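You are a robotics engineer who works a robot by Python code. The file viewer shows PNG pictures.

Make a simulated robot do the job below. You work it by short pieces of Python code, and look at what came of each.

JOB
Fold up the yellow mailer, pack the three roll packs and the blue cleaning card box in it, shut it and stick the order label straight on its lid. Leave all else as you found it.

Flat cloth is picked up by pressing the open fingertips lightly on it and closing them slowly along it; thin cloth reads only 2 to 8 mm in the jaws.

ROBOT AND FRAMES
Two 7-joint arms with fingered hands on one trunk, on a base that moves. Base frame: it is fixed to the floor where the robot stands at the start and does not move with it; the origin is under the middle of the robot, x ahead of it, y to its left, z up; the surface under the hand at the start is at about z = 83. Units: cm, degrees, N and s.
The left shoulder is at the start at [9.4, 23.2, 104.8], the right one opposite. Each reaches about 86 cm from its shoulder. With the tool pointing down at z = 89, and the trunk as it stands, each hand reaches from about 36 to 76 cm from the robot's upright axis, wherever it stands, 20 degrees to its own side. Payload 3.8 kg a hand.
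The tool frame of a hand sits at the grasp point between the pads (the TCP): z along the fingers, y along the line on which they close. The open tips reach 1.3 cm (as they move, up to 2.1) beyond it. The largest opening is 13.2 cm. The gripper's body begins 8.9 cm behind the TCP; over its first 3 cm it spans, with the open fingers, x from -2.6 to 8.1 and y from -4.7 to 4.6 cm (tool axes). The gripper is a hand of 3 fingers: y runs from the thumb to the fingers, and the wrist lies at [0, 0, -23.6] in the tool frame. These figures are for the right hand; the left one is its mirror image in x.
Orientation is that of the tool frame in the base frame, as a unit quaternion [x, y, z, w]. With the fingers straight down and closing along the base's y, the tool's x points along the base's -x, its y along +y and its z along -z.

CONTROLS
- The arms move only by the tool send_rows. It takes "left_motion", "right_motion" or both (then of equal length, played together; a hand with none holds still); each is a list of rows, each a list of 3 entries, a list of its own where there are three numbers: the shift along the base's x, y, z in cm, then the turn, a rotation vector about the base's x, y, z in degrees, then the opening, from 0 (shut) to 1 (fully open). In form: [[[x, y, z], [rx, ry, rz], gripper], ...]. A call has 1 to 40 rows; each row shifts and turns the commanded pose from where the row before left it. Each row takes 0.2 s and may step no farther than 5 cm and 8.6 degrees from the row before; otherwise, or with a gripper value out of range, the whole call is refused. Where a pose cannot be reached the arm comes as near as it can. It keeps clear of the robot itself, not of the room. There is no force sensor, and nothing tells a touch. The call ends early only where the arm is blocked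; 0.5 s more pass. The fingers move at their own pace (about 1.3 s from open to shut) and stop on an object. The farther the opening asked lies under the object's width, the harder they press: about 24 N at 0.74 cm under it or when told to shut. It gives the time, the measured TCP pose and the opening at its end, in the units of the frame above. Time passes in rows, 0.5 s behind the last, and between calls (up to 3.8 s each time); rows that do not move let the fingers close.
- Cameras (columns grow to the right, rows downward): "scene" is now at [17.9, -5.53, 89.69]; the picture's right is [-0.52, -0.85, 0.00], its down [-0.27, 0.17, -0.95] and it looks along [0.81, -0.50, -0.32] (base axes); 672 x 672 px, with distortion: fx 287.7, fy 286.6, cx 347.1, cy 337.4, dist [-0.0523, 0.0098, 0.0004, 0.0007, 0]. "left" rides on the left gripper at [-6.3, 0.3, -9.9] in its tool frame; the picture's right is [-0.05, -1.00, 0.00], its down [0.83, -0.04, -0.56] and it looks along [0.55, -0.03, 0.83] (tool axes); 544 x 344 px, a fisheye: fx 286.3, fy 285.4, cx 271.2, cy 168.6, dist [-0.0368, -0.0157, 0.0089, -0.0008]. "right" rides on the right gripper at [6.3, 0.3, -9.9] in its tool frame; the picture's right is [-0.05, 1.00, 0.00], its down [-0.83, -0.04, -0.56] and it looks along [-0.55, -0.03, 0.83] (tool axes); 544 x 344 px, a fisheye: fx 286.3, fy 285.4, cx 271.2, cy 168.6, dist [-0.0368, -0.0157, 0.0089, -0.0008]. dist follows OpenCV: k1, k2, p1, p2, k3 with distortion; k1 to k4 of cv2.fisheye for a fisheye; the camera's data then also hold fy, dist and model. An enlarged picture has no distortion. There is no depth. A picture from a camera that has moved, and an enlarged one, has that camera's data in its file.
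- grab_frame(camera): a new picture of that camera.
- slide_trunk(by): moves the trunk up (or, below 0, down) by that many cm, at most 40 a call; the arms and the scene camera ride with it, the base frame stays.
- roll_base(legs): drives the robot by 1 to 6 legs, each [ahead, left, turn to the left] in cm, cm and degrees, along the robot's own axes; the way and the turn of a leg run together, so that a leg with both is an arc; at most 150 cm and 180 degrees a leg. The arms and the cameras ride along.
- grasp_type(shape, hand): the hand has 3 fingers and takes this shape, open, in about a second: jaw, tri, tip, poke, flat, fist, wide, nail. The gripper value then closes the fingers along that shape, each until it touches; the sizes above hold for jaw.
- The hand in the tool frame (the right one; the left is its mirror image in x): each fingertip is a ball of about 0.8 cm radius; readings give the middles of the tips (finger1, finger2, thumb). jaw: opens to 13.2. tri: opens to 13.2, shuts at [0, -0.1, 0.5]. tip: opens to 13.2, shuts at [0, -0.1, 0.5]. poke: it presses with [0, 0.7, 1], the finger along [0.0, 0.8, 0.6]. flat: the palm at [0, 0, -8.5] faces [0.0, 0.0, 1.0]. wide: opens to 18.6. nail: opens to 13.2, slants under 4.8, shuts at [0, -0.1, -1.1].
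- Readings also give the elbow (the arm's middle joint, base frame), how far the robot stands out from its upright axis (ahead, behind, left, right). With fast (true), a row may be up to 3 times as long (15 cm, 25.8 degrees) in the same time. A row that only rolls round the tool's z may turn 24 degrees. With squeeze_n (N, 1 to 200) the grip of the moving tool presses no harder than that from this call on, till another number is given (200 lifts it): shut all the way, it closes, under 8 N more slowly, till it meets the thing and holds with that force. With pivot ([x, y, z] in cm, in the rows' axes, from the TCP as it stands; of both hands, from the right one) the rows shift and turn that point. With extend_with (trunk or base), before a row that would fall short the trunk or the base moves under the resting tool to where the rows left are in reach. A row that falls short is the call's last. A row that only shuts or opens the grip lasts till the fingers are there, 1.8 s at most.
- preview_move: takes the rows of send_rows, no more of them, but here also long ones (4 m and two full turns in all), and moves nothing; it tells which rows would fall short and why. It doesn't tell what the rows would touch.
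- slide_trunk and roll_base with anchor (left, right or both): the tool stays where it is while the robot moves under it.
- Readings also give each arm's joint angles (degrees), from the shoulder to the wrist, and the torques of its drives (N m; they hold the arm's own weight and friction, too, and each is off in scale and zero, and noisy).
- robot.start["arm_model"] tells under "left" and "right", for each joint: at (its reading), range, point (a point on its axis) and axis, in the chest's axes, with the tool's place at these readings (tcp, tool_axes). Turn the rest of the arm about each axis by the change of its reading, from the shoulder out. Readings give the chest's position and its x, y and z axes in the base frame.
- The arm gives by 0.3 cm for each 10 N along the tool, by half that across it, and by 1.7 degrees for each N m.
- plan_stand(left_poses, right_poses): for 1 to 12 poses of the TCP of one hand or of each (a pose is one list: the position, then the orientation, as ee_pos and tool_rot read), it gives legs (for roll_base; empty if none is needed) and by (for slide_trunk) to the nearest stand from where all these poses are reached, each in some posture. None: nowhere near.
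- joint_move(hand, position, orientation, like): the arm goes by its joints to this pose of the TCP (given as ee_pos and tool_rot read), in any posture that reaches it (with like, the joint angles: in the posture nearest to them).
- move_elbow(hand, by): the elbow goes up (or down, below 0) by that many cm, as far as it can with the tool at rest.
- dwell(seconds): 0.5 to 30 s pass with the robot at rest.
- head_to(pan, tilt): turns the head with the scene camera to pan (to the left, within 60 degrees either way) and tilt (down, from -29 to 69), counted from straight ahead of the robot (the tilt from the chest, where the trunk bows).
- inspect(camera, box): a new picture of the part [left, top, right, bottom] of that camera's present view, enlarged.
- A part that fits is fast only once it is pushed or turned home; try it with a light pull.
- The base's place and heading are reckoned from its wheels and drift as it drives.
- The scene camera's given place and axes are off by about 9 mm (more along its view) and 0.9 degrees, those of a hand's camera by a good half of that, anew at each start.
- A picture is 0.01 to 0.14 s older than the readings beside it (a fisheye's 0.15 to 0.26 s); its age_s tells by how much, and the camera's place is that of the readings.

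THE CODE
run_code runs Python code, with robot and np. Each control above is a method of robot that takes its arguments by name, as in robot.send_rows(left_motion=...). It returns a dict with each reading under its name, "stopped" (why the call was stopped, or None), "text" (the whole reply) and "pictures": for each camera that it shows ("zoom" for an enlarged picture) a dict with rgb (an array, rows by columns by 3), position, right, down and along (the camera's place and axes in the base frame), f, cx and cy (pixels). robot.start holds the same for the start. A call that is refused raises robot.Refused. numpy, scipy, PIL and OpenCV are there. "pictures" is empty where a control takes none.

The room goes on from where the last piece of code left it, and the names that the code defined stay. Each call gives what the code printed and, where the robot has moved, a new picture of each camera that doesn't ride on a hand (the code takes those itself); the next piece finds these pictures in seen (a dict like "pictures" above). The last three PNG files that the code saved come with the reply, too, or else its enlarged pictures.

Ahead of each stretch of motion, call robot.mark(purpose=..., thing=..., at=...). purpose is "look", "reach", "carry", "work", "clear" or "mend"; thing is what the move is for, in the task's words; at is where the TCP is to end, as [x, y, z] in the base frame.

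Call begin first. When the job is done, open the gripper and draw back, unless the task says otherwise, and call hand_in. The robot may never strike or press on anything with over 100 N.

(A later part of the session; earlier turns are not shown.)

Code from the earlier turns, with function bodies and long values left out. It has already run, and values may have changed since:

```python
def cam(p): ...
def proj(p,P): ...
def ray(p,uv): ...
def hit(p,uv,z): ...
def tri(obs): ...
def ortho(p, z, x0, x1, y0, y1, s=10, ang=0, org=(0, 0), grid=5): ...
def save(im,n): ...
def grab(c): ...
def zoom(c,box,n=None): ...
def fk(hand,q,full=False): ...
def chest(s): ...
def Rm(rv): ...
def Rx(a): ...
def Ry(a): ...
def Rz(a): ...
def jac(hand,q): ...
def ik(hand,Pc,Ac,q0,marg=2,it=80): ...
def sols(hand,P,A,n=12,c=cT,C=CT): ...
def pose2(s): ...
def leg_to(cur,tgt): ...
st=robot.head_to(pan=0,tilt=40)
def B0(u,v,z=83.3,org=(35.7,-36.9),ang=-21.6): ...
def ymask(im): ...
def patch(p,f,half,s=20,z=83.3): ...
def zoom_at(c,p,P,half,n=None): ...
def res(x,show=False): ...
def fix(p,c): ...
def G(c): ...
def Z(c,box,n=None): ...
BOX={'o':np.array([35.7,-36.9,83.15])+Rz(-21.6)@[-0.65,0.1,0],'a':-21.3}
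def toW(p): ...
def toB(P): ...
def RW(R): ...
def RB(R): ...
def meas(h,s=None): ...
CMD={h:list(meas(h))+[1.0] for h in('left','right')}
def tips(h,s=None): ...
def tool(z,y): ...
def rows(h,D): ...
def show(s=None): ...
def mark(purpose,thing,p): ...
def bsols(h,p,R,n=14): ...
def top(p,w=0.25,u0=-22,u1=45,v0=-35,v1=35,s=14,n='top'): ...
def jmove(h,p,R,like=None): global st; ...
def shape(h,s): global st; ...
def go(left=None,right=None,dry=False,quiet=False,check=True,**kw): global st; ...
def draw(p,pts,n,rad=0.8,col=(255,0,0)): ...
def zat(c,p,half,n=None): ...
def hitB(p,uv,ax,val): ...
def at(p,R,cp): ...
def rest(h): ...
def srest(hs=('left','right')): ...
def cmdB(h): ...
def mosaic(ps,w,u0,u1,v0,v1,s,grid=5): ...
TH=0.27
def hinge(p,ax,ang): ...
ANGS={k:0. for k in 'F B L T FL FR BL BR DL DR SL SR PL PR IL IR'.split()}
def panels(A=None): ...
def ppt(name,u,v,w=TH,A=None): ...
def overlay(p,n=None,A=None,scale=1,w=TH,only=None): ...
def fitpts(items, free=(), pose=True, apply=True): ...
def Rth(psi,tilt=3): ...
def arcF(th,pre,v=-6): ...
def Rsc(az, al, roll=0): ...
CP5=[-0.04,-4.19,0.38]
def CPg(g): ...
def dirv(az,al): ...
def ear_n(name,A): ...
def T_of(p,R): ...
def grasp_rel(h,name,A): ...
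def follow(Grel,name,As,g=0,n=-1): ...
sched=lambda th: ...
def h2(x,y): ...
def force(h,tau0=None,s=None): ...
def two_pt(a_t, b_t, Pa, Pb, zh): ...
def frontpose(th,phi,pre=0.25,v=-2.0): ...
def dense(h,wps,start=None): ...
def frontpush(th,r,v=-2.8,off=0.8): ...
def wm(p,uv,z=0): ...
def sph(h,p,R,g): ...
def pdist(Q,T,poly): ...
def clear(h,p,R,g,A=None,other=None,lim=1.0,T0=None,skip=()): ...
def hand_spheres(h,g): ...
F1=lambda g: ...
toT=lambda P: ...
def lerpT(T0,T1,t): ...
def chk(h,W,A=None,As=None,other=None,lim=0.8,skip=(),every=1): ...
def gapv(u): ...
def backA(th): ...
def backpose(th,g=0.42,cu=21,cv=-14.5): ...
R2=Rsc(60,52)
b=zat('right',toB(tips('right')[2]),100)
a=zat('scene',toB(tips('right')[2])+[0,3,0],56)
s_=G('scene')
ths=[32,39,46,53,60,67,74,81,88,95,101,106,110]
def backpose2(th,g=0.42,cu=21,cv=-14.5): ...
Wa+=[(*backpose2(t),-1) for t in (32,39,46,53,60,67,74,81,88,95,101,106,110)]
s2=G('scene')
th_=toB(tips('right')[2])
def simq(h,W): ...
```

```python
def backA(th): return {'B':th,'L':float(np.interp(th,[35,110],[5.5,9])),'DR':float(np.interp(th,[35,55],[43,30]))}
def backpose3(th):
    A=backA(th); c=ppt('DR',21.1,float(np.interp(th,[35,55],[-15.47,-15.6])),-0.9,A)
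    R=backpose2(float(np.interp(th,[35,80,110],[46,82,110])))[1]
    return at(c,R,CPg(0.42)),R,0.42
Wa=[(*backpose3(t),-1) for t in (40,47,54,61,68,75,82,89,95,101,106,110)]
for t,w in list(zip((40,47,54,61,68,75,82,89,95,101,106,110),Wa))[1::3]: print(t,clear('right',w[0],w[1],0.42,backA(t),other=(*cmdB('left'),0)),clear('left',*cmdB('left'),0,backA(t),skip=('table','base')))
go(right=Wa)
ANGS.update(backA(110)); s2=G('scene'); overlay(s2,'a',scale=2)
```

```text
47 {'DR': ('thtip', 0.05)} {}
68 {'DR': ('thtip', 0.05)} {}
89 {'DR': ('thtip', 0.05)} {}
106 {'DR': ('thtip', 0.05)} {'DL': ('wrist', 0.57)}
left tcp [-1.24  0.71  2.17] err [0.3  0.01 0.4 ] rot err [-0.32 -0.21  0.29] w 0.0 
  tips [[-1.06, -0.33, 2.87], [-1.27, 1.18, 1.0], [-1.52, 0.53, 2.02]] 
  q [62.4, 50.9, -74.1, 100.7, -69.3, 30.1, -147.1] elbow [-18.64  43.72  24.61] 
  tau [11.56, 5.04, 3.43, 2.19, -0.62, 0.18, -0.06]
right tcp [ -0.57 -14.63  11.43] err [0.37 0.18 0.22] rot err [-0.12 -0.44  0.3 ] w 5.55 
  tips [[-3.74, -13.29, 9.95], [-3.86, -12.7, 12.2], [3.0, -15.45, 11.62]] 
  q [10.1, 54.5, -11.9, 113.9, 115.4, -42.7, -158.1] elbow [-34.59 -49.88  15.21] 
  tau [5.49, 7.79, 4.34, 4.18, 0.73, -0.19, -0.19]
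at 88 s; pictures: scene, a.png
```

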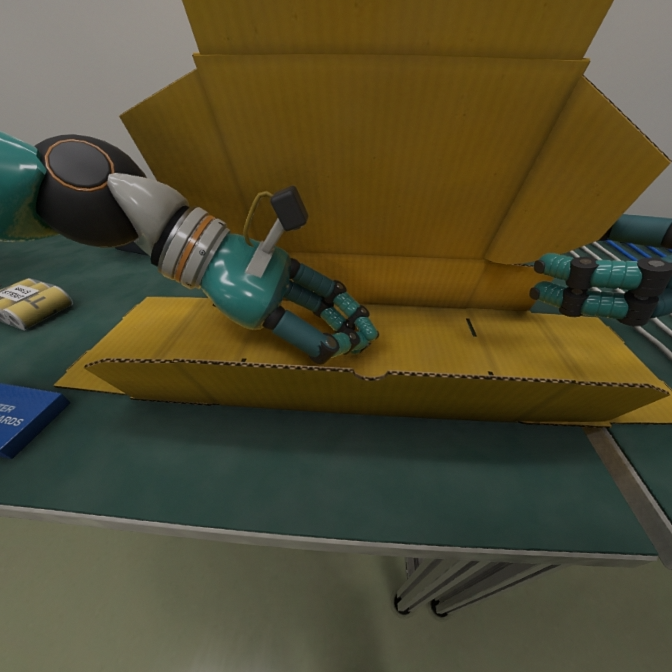

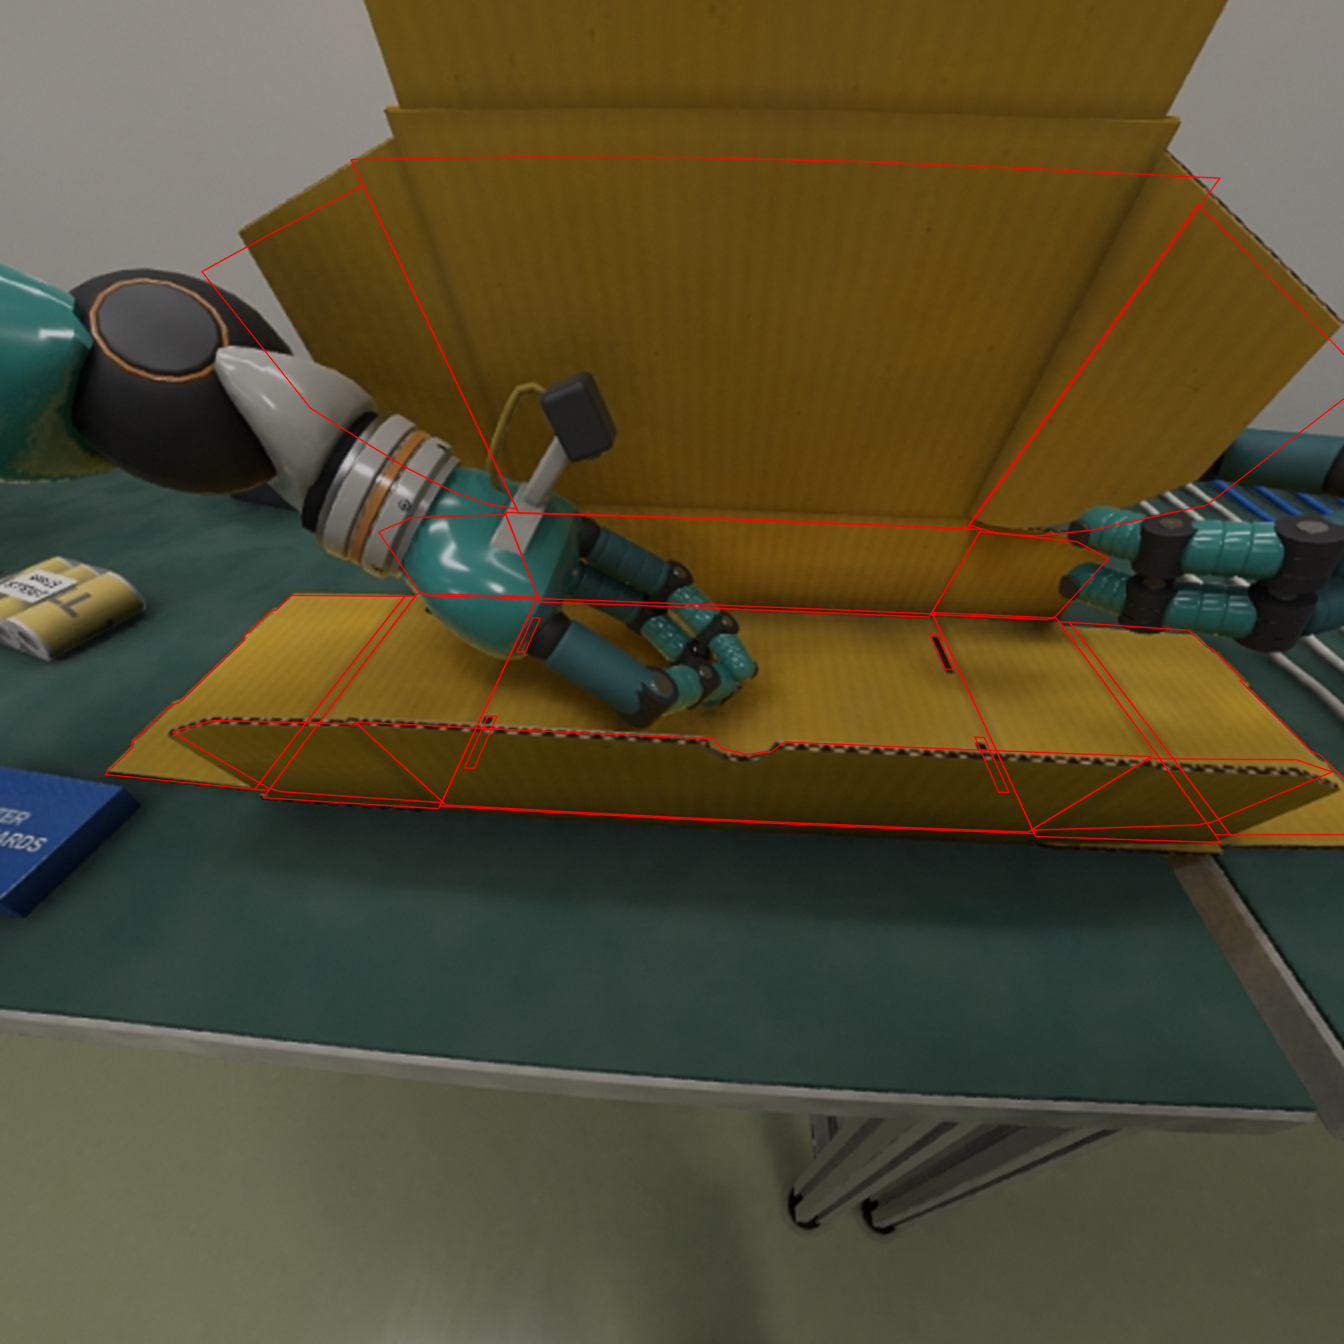

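```python
fitpts([(s2,h2(108,771),'IL',-7.85,29.85),(s2,h2(292,595),'IL',7.85,29.85),(s2,h2(1194,632),'IR',7.85,-29.85),(s2,h2(934,635),'base',6.2,-12.2),(s2,h2(171,735),'FL',-14.75,20.8,0),
 (s2,h2(1180,119),'L',33.05,-12.05),(s2,h2(385,108),'L',33.05,12.05),(s2,h2(240,233),'DL',29.9,19.2),(s2,h2(972,524),'L',16.5,-12.05),(s2,h2(1335,322),'DR',29.9,-19.2)],free=['F','B','L','DR'])
th_=toB(tips('right')[2]); qd=np.linalg.inv(panels()['DR'][0])@np.r_[th_,1]; print(th_,qd)
pr,Rr=cmdB('right'); c0=pr+Rr@CPg(0.42)
def rotB(p,d): return (hinge([8.42,0,TH/2],[0,-1,0],d)@np.r_[p,1])[:3]
print(clear('left',*cmdB('left'),0,{'B':ANGS['B']+8},skip=('table','base')))
Wa=[(at(rotB(c0,d),Rr,CPg(0.42)),Rr,0.42,-1) for d in (4,8,8)]
go(right=Wa,quiet=True)
s3=G('scene'); overlay(s3,'b',A={'B':ANGS['B']+8},scale=1)
RE=tool([0.12,0.82,-0.56],[-1,0,0])
Wa=[]
for k,d in enumerate((0,-10,-20,-30,-38,-45)):
    R=lerpT(T_of(pr,Rr),T_of(pr,RE),min(1,(k+1)/6))[:3,:3]
    Wa.append((at(rotB(c0,d)+[0,-0.25*k,0],R,CPg(0.42)),R,0.42,-1))
Wa.append((Wa[-1][0]+[0.8,-3.6,-1.5],RE,0.5,-2))
mark('clear','the back wall of the yellow mailer',Wa[-1][0])
go(right=Wa)
ANGS.update(B=72,L=0,DR=15); s2=G('scene'); overlay(s2,'a',scale=2)
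```

```text
d pose [-0.11 -0.06 -0.35] {'F': np.float64(73.4), 'B': np.float64(107.5), 'L': np.float64(0.6), 'DR': np.float64(46.1)} res [0.11 0.09 0.06 0.17 0.02 0.07 0.16 0.21 0.18 0.15]
[  3.21 -15.36  11.62] [ 20.95 -15.41  -1.23   1.  ]
{'L': ('cam', 0.83), 'DL': ('wrist', -0.97)}
left tcp [-1.14  0.78  2.17] err [0.29 0.02 0.4 ] rot err [-0.43 -0.2   0.18] w 0.0 
  tips [[-0.95, -0.26, 2.87], [-1.17, 1.24, 1.0], [-1.41, 0.6, 2.02]] 
  q [62.2, 50.8, -74.1, 100.5, -69.2, 30.1, -147.3] elbow [-18.99  43.19  24.73] 
  tau [11.84, 4.66, 3.69, 1.95, -0.57, 0.17, -0.06]
right tcp [  9.93 -20.3   10.37] err [ 0.42  0.08 -0.08] rot err [ 0.18 -0.35  0.52] w 6.56 
  tips [[5.93, -20.18, 8.8], [5.83, -18.91, 10.8], [14.12, -20.36, 10.46]] 
  q [40.4, 57.9, -24.0, 82.2, 114.3, -69.9, -163.0] elbow [-21.57 -47.93  21.89] 
  tau [11.15, 10.13, 5.88, 3.07, 0.63, 0.4, -0.11]
at 91 s; pictures: scene, b.png, a.png
```

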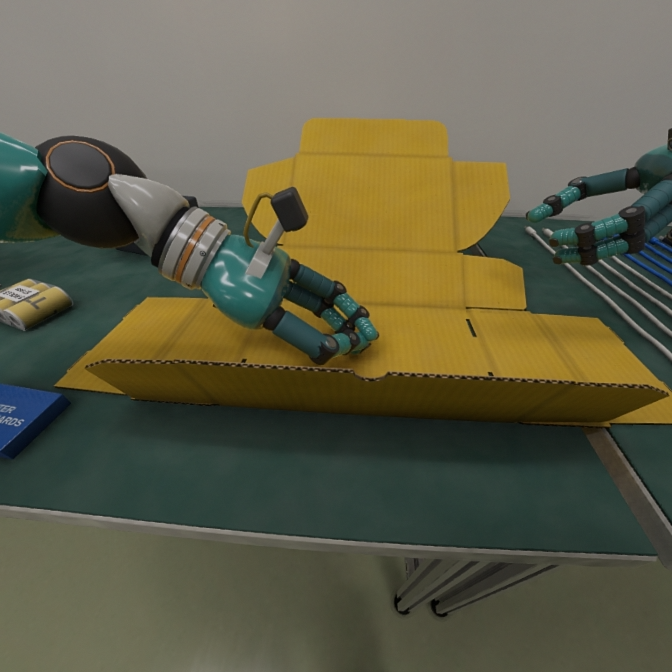

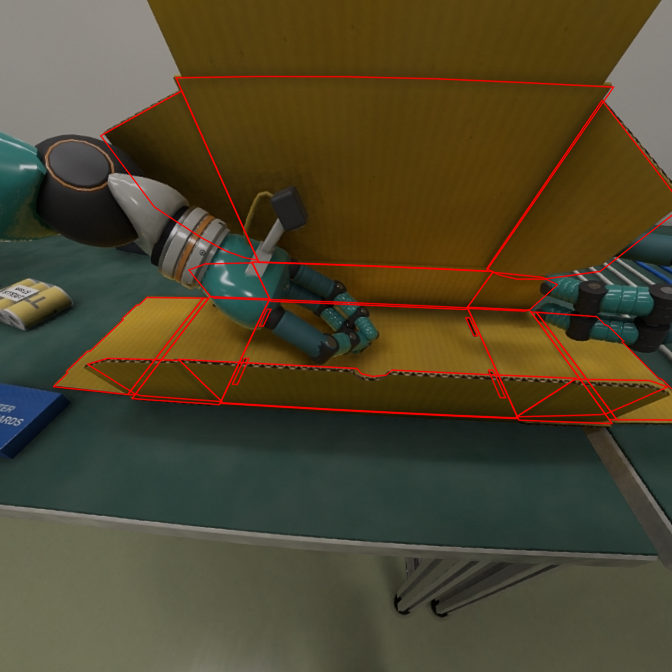

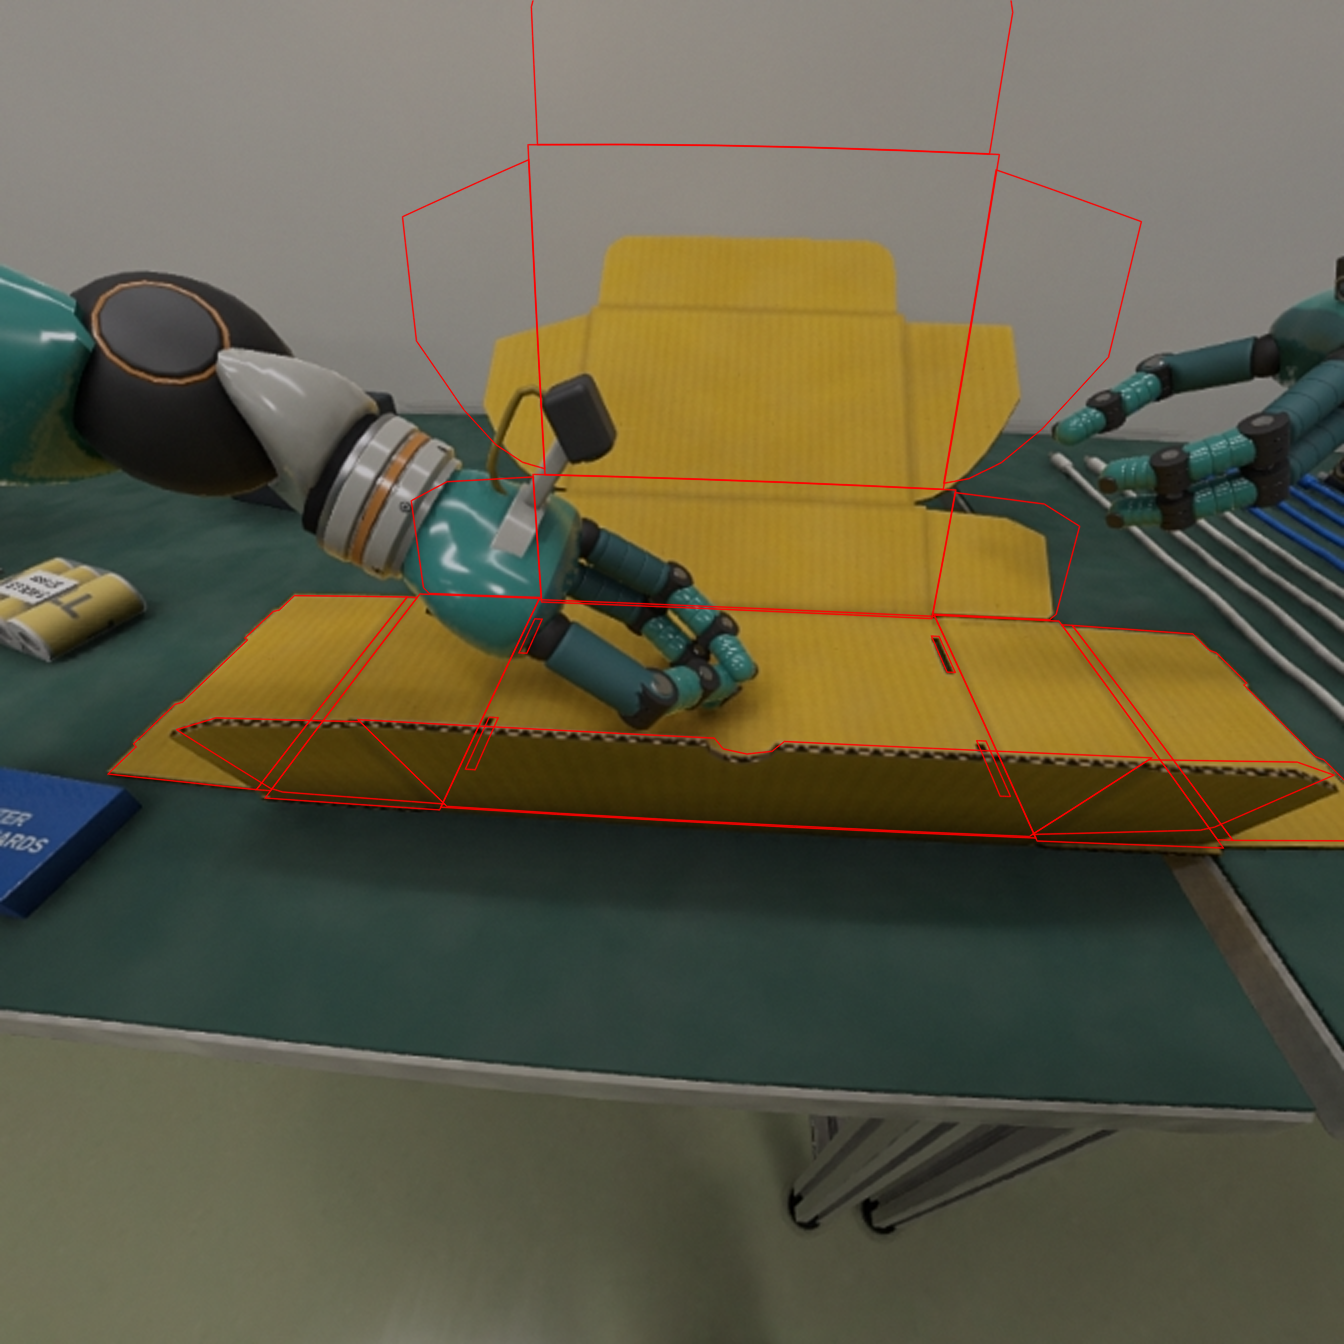

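```python
ANGS.update(B=40,L=-5,DR=20,T=0,DL=0)
zb=zat('scene',[16,-10,6],90); 
fitpts([(s2,h2(109,771),'IL',-7.85,29.85),(s2,h2(293,596),'IL',7.85,29.85),(s2,h2(1194,634),'IR',7.85,-29.85),(s2,h2(934,637),'base',6.2,-12.2),(s2,h2(172,736),'FL',-14.75,20.8,0),
 (s2,h2(1045,537),'BR',14.75,-20.8),(s2,h2(1008,519),'BR',15.95,-18.3),(s2,h2(904,315),'L',33.05,-12.05),(s2,h2(591,307),'L',33.05,12.05),(s2,h2(496,341),'DL',29.9,19.2),(s2,h2(1012,326),'DR',29.9,-19.2),(s2,h2(1020,399),'DR',23.8,-19.2),(s2,h2(625,236),'T',40.7,9.5)],free=['F','B','L','DR','T'])
overlay(s2,'a',scale=2); overlay(G('right'),'b',scale=2)
```

```text
d pose [-0.12 -0.07 -0.04] {'F': np.float64(74.1), 'B': np.float64(35.0), 'L': np.float64(0.9), 'DR': np.float64(20.4), 'T': np.float64(-1.0)} res [0.21 0.06 0.07 0.08 0.01 0.05 0.09 0.06 0.02 0.19 0.09 0.05 0.6 ]
at 91 s; pictures: a.png, b.png
```

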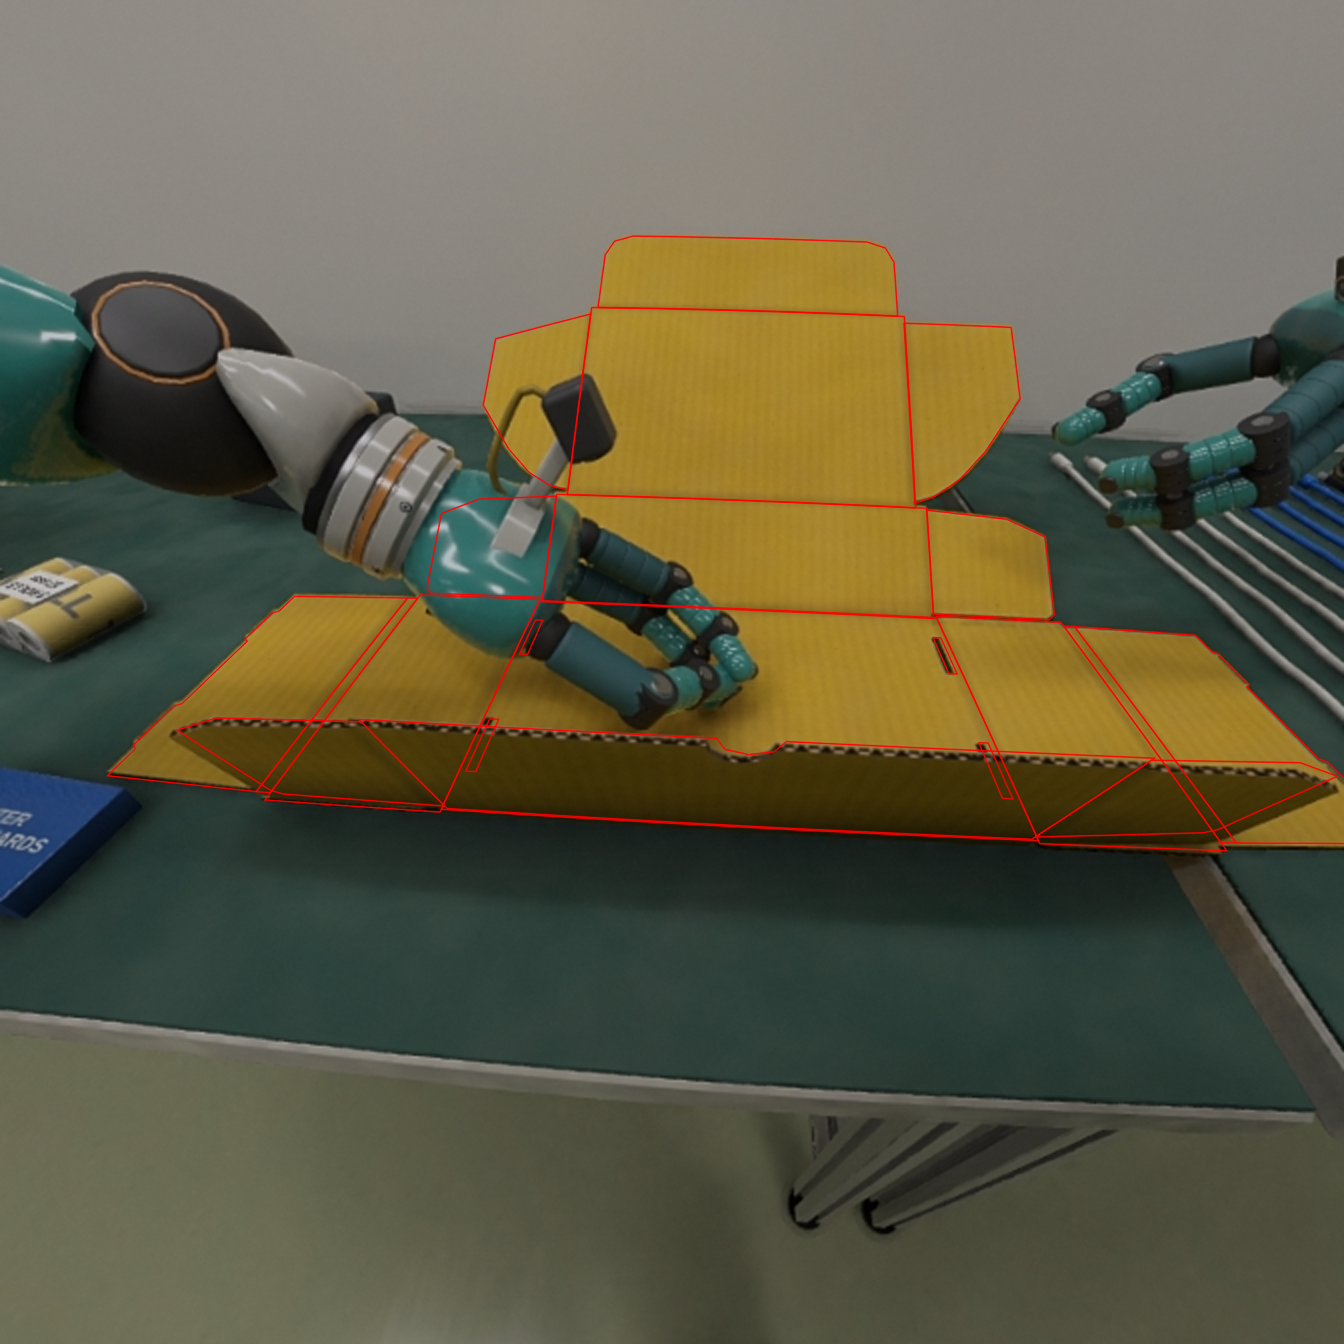

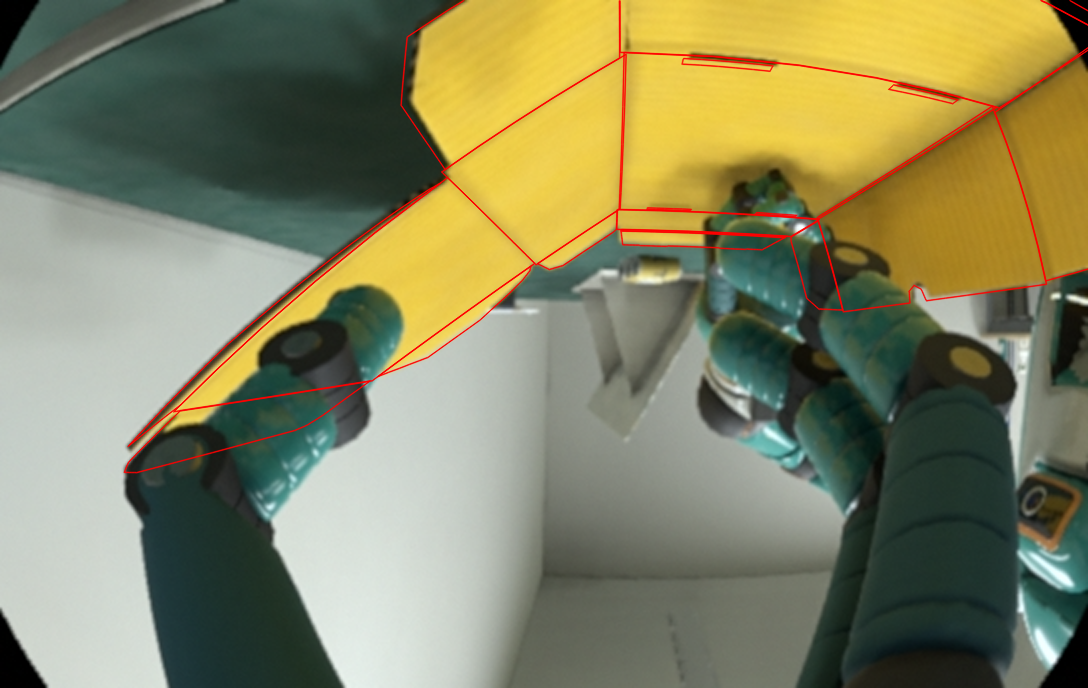

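```python
ANGS.update(T=0,L=1,F=73,FR=0,FL=0)
def thumb_on(name,A,u,v,R,g,off=0.85):
    return (at(ppt(name,u,v,-off,A),R,CPg(g)),R,g,-1)
gE=0.42
Ws=[];As=[]
RB0=Rsc(98,52,-14); RB1=Rsc(105,42,-14)
Ws.append((at(ppt('BR',14.0,-22.8,-1.6,{'BR':0})+[0,0,1.5],RB0,CPg(gE)),RB0,gE,-2)); 
Ws.append((at(ppt('BR',14.0,-20.9,-1.7,{'BR':0}),RB0,CPg(gE)),RB0,gE,-1))
for k,ph in enumerate((-6,8,25,45,65,80,90)):
    R=lerpT(T_of([0,0,0],RB0),T_of([0,0,0],RB1),k/6)[:3,:3]
    w=thumb_on('BR',{'BR':ph},13.8,float(np.interp(ph,[-6,30],[-19.6,-18.8])),R,gE); Ws.append(w); print(ph,w[0]+R@CPg(gE),clear('right',w[0],R,gE,{'BR':ph},other=(*cmdB('left'),0)))
RF0=Rsc(62,36); RF1=Rsc(65,36)
Wt=[(Ws[-1][0]+[-0.8,-3.2,-0.3],RB1,gE,-1),(at([-3,-22.5,7.5],Rsc(80,38),CPg(gE)),Rsc(80,38),gE,-3),(at([-11,-23,5.5],RF0,CPg(gE)),RF0,gE,-3),(at([-12.3,-21,5.2],RF0,CPg(gE)),RF0,gE,-1)]
Wf=[]
for ph in (-6,12,30,48,65,80,90):
    w=thumb_on('FR',{'FR':ph},-13.8,-18.9,RF0,gE); Wf.append(w); print(ph,w[0]+RF0@CPg(gE),clear('right',w[0],RF0,gE,{'FR':ph,'BR':76},other=(*cmdB('left'),0)))
chk('right',Ws[:2]); 
sv=list(CMD['right']); CMD['right']=[toW(Ws[-1][0]),RW(Ws[-1][1]),gE]; chk('right',Wt,A={'BR':76}); CMD['right']=sv
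go(right=Ws+Wt+Wf,dry=True)
```

```text
-6 [ 13.8  -19.46   1.83] {'table': ('thtip', 0.98), 'BR': ('thd', -0.11)}
8 [ 12.87 -19.36   3.16] {'BR': ('thtip', 0.0)}
25 [ 11.86 -18.75   4.6 ] {'BR': ('thtip', -0.0)}
45 [ 10.79 -17.74   6.13] {'BR': ('thtip', 0.0)}
65 [  9.95 -16.23   7.33] {'BR': ('thtip', 0.0)}
80 [  9.54 -14.81   7.92] {'BR': ('thtip', -0.0)}
90 [  9.39 -13.79   8.14] {'BR': ('thtip', -0.0)}
-6 [-11.54 -18.76   4.81] {'F': ('f1tip', 0.58), 'FR': ('thtip', -0.0)}
12 [ -9.7  -18.97   5.37] {'FR': ('thtip', 0.0)}
30 [ -7.89 -18.58   5.92] {'FR': ('thtip', -0.0)}
48 [ -6.29 -17.61   6.41] {'FR': ('thtip', -0.0)}
65 [ -5.1  -16.27   6.77] {'FR': ('thtip', -0.0)}
80 [ -4.41 -14.83   6.99] {'FR': ('thtip', 0.0)}
90 [ -4.16 -13.79   7.06] {'FR': ('thtip', -0.0)}
34 rows; every row is in reach
at 91 s; pictures: scene
```

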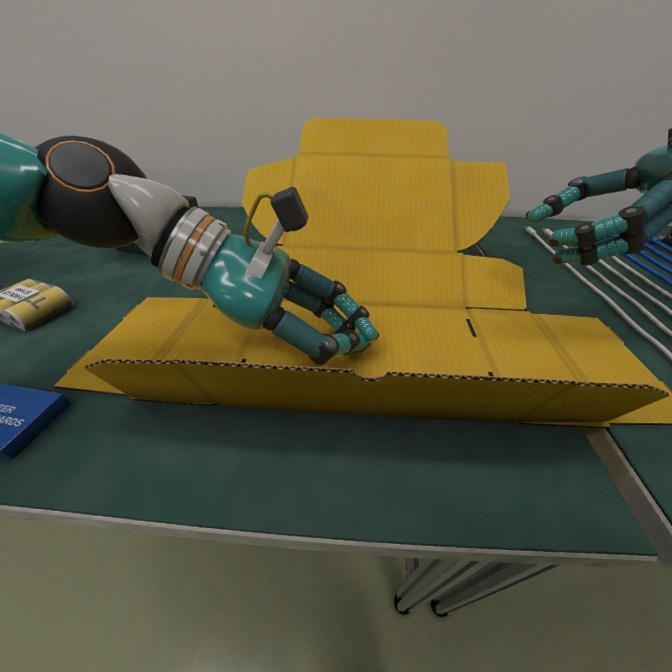

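```python
mark('work','the back right ear of the yellow mailer',Ws[-1][0])
go(right=Ws+Wt[:2],quiet=True)
mark('work','the front right ear of the yellow mailer',Wf[-1][0])
RS=Rsc(52,35); gS=0.22
Wo=[(at([-5.2,-17.0,6.6],RF0,CPg(gE)),RF0,gE,-1),(at([-9.5,-19.6,4.5],RS,CPg(0.3)),RS,0.3,-2),(at([-11.3,gapv(-11.3)-0.2,2.0],RS,CPg(gS)),RS,gS,-2)]
go(right=Wt[2:]+Wf+Wo)
ANGS.update(BR=76,FR=76); s2=G('scene'); overlay(s2,'a',scale=2)
b=zat('right',toB(tips('right')[2]),120); draw(dict(b,rgb=overlay(b)),tips('right'),'z2')
```

```text
left tcp [-0.98  0.85  2.17] err [0.32 0.02 0.4 ] rot err [-0.4  -0.35  0.25] w 0.0 
  tips [[-0.8, -0.19, 2.87], [-0.98, 1.29, 1.01], [-1.15, 0.75, 2.05]] 
  q [62.5, 51.0, -74.2, 100.7, -69.3, 30.0, -147.0] elbow [-18.58  43.6   24.54] 
  tau [11.5, 4.76, 3.18, 2.33, -0.61, 0.39, 0.02]
right tcp [-10.15 -18.32   3.6 ] err [ 0.1   0.03 -0.08] rot err [ 0.   -0.35  0.15] w 3.15 
  tips [[-9.57, -15.74, 4.6], [-8.01, -17.44, 4.52], [-11.08, -19.43, 2.38]] 
  q [11.2, 73.4, -26.1, 143.4, 52.8, -56.1, 14.7] elbow [-33.8  -54.84  24.19] 
  tau [4.72, 7.87, 3.81, 2.39, -0.1, 0.22, -0.15]
at 101 s; pictures: scene, a.png, z2.png
```

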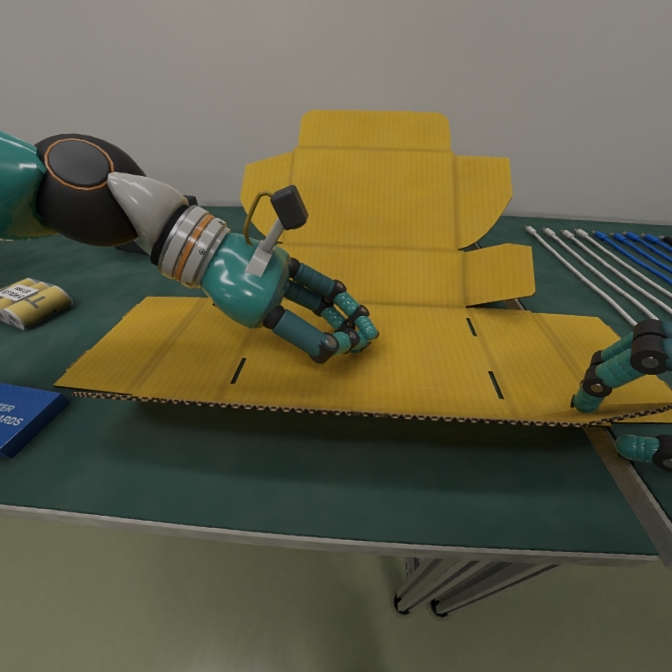

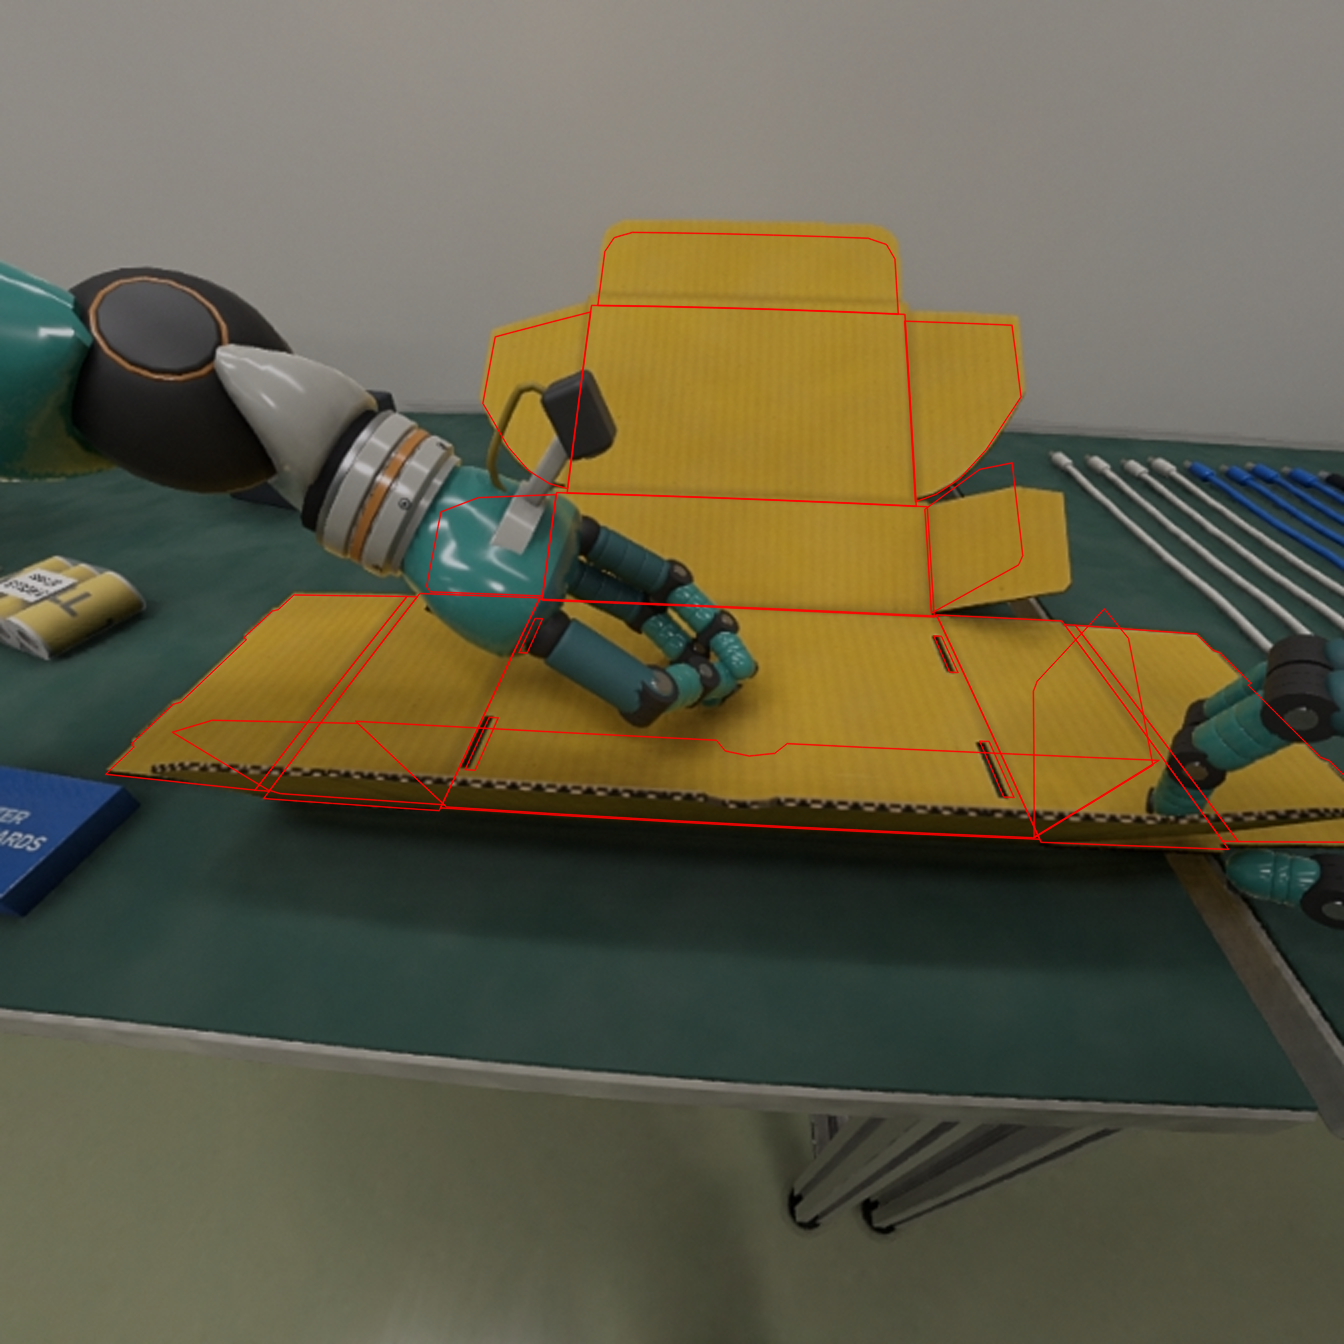

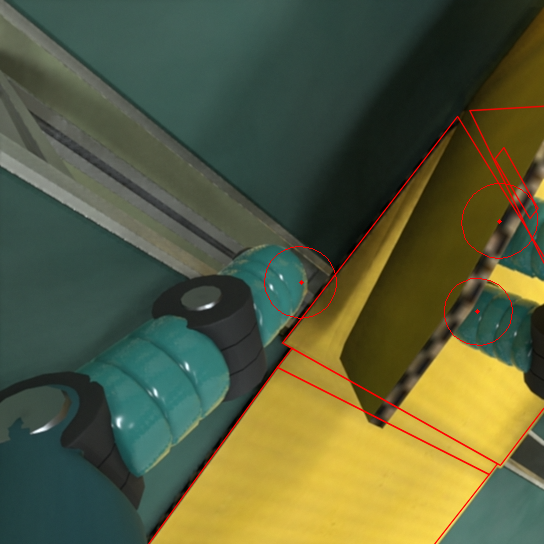

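```python
ANGS.update(BR=36,FR=15,F=58)
fitpts([(s2,h2(107,771),'IL',-7.85,29.85),(s2,h2(292,594),'IL',7.85,29.85),(s2,h2(1197,634),'IR',7.85,-29.85),(s2,h2(934,636),'base',6.2,-12.2),(s2,h2(152,768),'FL',-14.75,20.8,0.13),
 (s2,h2(1063,493),'BR',14.75,-20.8),(s2,h2(1071,583),'BR',9.1,-20.8),(s2,h2(905,304),'L',33.05,-12.05),(s2,h2(589,296),'L',33.05,12.05),(s2,h2(1018,316),'DR',29.9,-19.2),(b,(342,357),'FR',-8.9,-20.7,0),(b,(374,424),'FR',-14.75,-20.8,0),(b,(283,343),'SR',-8.57,-21.25)],free=['F','B','BR','FR','DR'])
print((np.linalg.inv(panels()['FR'][0])@np.c_[toB(tips('right')),np.ones(3)].T).T)
print('left mat',hitB(b,[[0,0],[240,205],[330,272]],2,0),'right mat',hitB(b,[[0,166],[190,277]],2,0), gapv(-11))
overlay(b,'z2')
```

```text
d pose [ 0.07  0.06 -0.13] {'F': np.float64(59.2), 'B': np.float64(37.0), 'BR': np.float64(39.1), 'FR': np.float64(10.4), 'DR': np.float64(21.2)} res [0.04 0.12 0.1  0.12 0.19 0.02 0.08 0.22 0.03 0.07 0.23 0.27 0.08]
[[-12.86 -16.01   0.84   1.  ]
 [-12.   -17.9    1.81   1.  ]
 [-11.73 -19.2   -2.21   1.  ]]
left mat [[-17.75 -18.75   0.  ]
 [-12.11 -18.97   0.  ]
 [ -8.56 -18.89   0.  ]] right mat [[-16.35 -21.11   0.  ]
 [-11.98 -21.1    0.  ]] -19.572722244410482
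at 101 s; pictures: z2.png
```

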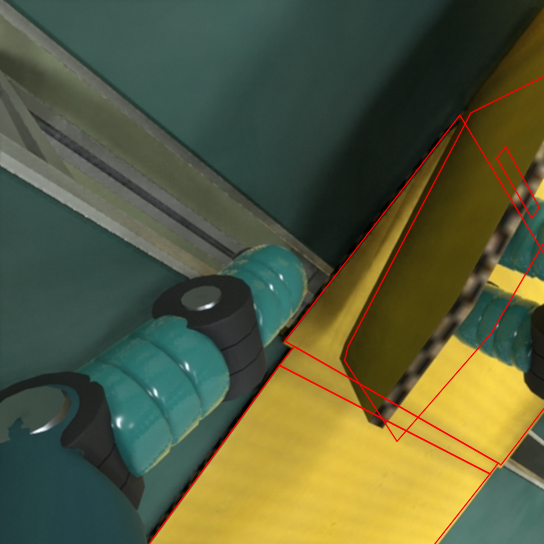

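```python
import inspect as _ins
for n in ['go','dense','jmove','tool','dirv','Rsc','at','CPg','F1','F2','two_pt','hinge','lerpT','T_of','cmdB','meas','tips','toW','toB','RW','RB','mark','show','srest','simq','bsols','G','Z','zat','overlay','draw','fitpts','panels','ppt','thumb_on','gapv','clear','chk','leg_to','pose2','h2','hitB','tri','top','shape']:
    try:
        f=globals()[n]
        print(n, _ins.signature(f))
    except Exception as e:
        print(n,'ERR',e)
print(BOX, ANGS, TH)
print(CMD)
print(st.keys())
p=G('scene'); overlay(p,'a.png',scale=2)
p=G('right'); overlay(p,'b.png',scale=2)
p=G('left'); overlay(p,'c.png',scale=2)
```

```text
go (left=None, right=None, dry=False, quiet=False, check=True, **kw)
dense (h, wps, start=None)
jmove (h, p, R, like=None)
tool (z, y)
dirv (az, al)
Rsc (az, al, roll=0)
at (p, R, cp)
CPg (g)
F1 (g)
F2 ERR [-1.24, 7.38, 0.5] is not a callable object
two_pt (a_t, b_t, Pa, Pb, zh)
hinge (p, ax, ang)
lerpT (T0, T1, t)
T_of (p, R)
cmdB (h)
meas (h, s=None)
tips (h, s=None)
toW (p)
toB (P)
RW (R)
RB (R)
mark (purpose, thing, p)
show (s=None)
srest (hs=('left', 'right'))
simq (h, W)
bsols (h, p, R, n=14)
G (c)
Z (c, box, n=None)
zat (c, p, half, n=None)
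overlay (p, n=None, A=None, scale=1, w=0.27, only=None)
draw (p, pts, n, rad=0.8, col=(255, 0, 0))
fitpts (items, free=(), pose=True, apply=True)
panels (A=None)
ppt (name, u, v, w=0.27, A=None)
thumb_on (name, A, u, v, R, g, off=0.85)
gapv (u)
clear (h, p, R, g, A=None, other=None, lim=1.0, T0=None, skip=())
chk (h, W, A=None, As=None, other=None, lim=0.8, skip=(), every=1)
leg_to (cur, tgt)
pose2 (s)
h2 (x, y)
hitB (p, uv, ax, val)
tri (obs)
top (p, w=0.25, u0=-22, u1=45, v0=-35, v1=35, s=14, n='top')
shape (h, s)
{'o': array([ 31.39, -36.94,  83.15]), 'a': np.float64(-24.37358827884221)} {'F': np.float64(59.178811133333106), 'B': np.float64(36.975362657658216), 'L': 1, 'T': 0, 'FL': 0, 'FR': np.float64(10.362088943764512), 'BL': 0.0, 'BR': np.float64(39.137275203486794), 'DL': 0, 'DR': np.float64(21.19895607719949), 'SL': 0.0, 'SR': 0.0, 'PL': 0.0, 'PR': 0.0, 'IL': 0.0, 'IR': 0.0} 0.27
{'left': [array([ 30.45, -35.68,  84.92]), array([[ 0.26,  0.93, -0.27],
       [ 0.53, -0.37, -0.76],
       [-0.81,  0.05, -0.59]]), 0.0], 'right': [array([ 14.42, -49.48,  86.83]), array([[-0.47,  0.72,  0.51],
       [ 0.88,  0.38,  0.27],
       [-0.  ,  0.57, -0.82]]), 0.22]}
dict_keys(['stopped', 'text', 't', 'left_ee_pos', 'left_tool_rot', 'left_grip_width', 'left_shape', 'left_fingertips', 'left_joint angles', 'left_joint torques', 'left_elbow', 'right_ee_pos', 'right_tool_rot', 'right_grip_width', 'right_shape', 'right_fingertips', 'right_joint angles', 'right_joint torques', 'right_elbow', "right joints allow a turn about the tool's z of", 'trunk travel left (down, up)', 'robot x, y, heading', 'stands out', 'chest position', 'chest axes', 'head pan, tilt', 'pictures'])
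at 101 s; pictures: a.png.png, b.png.png, c.png.png
```

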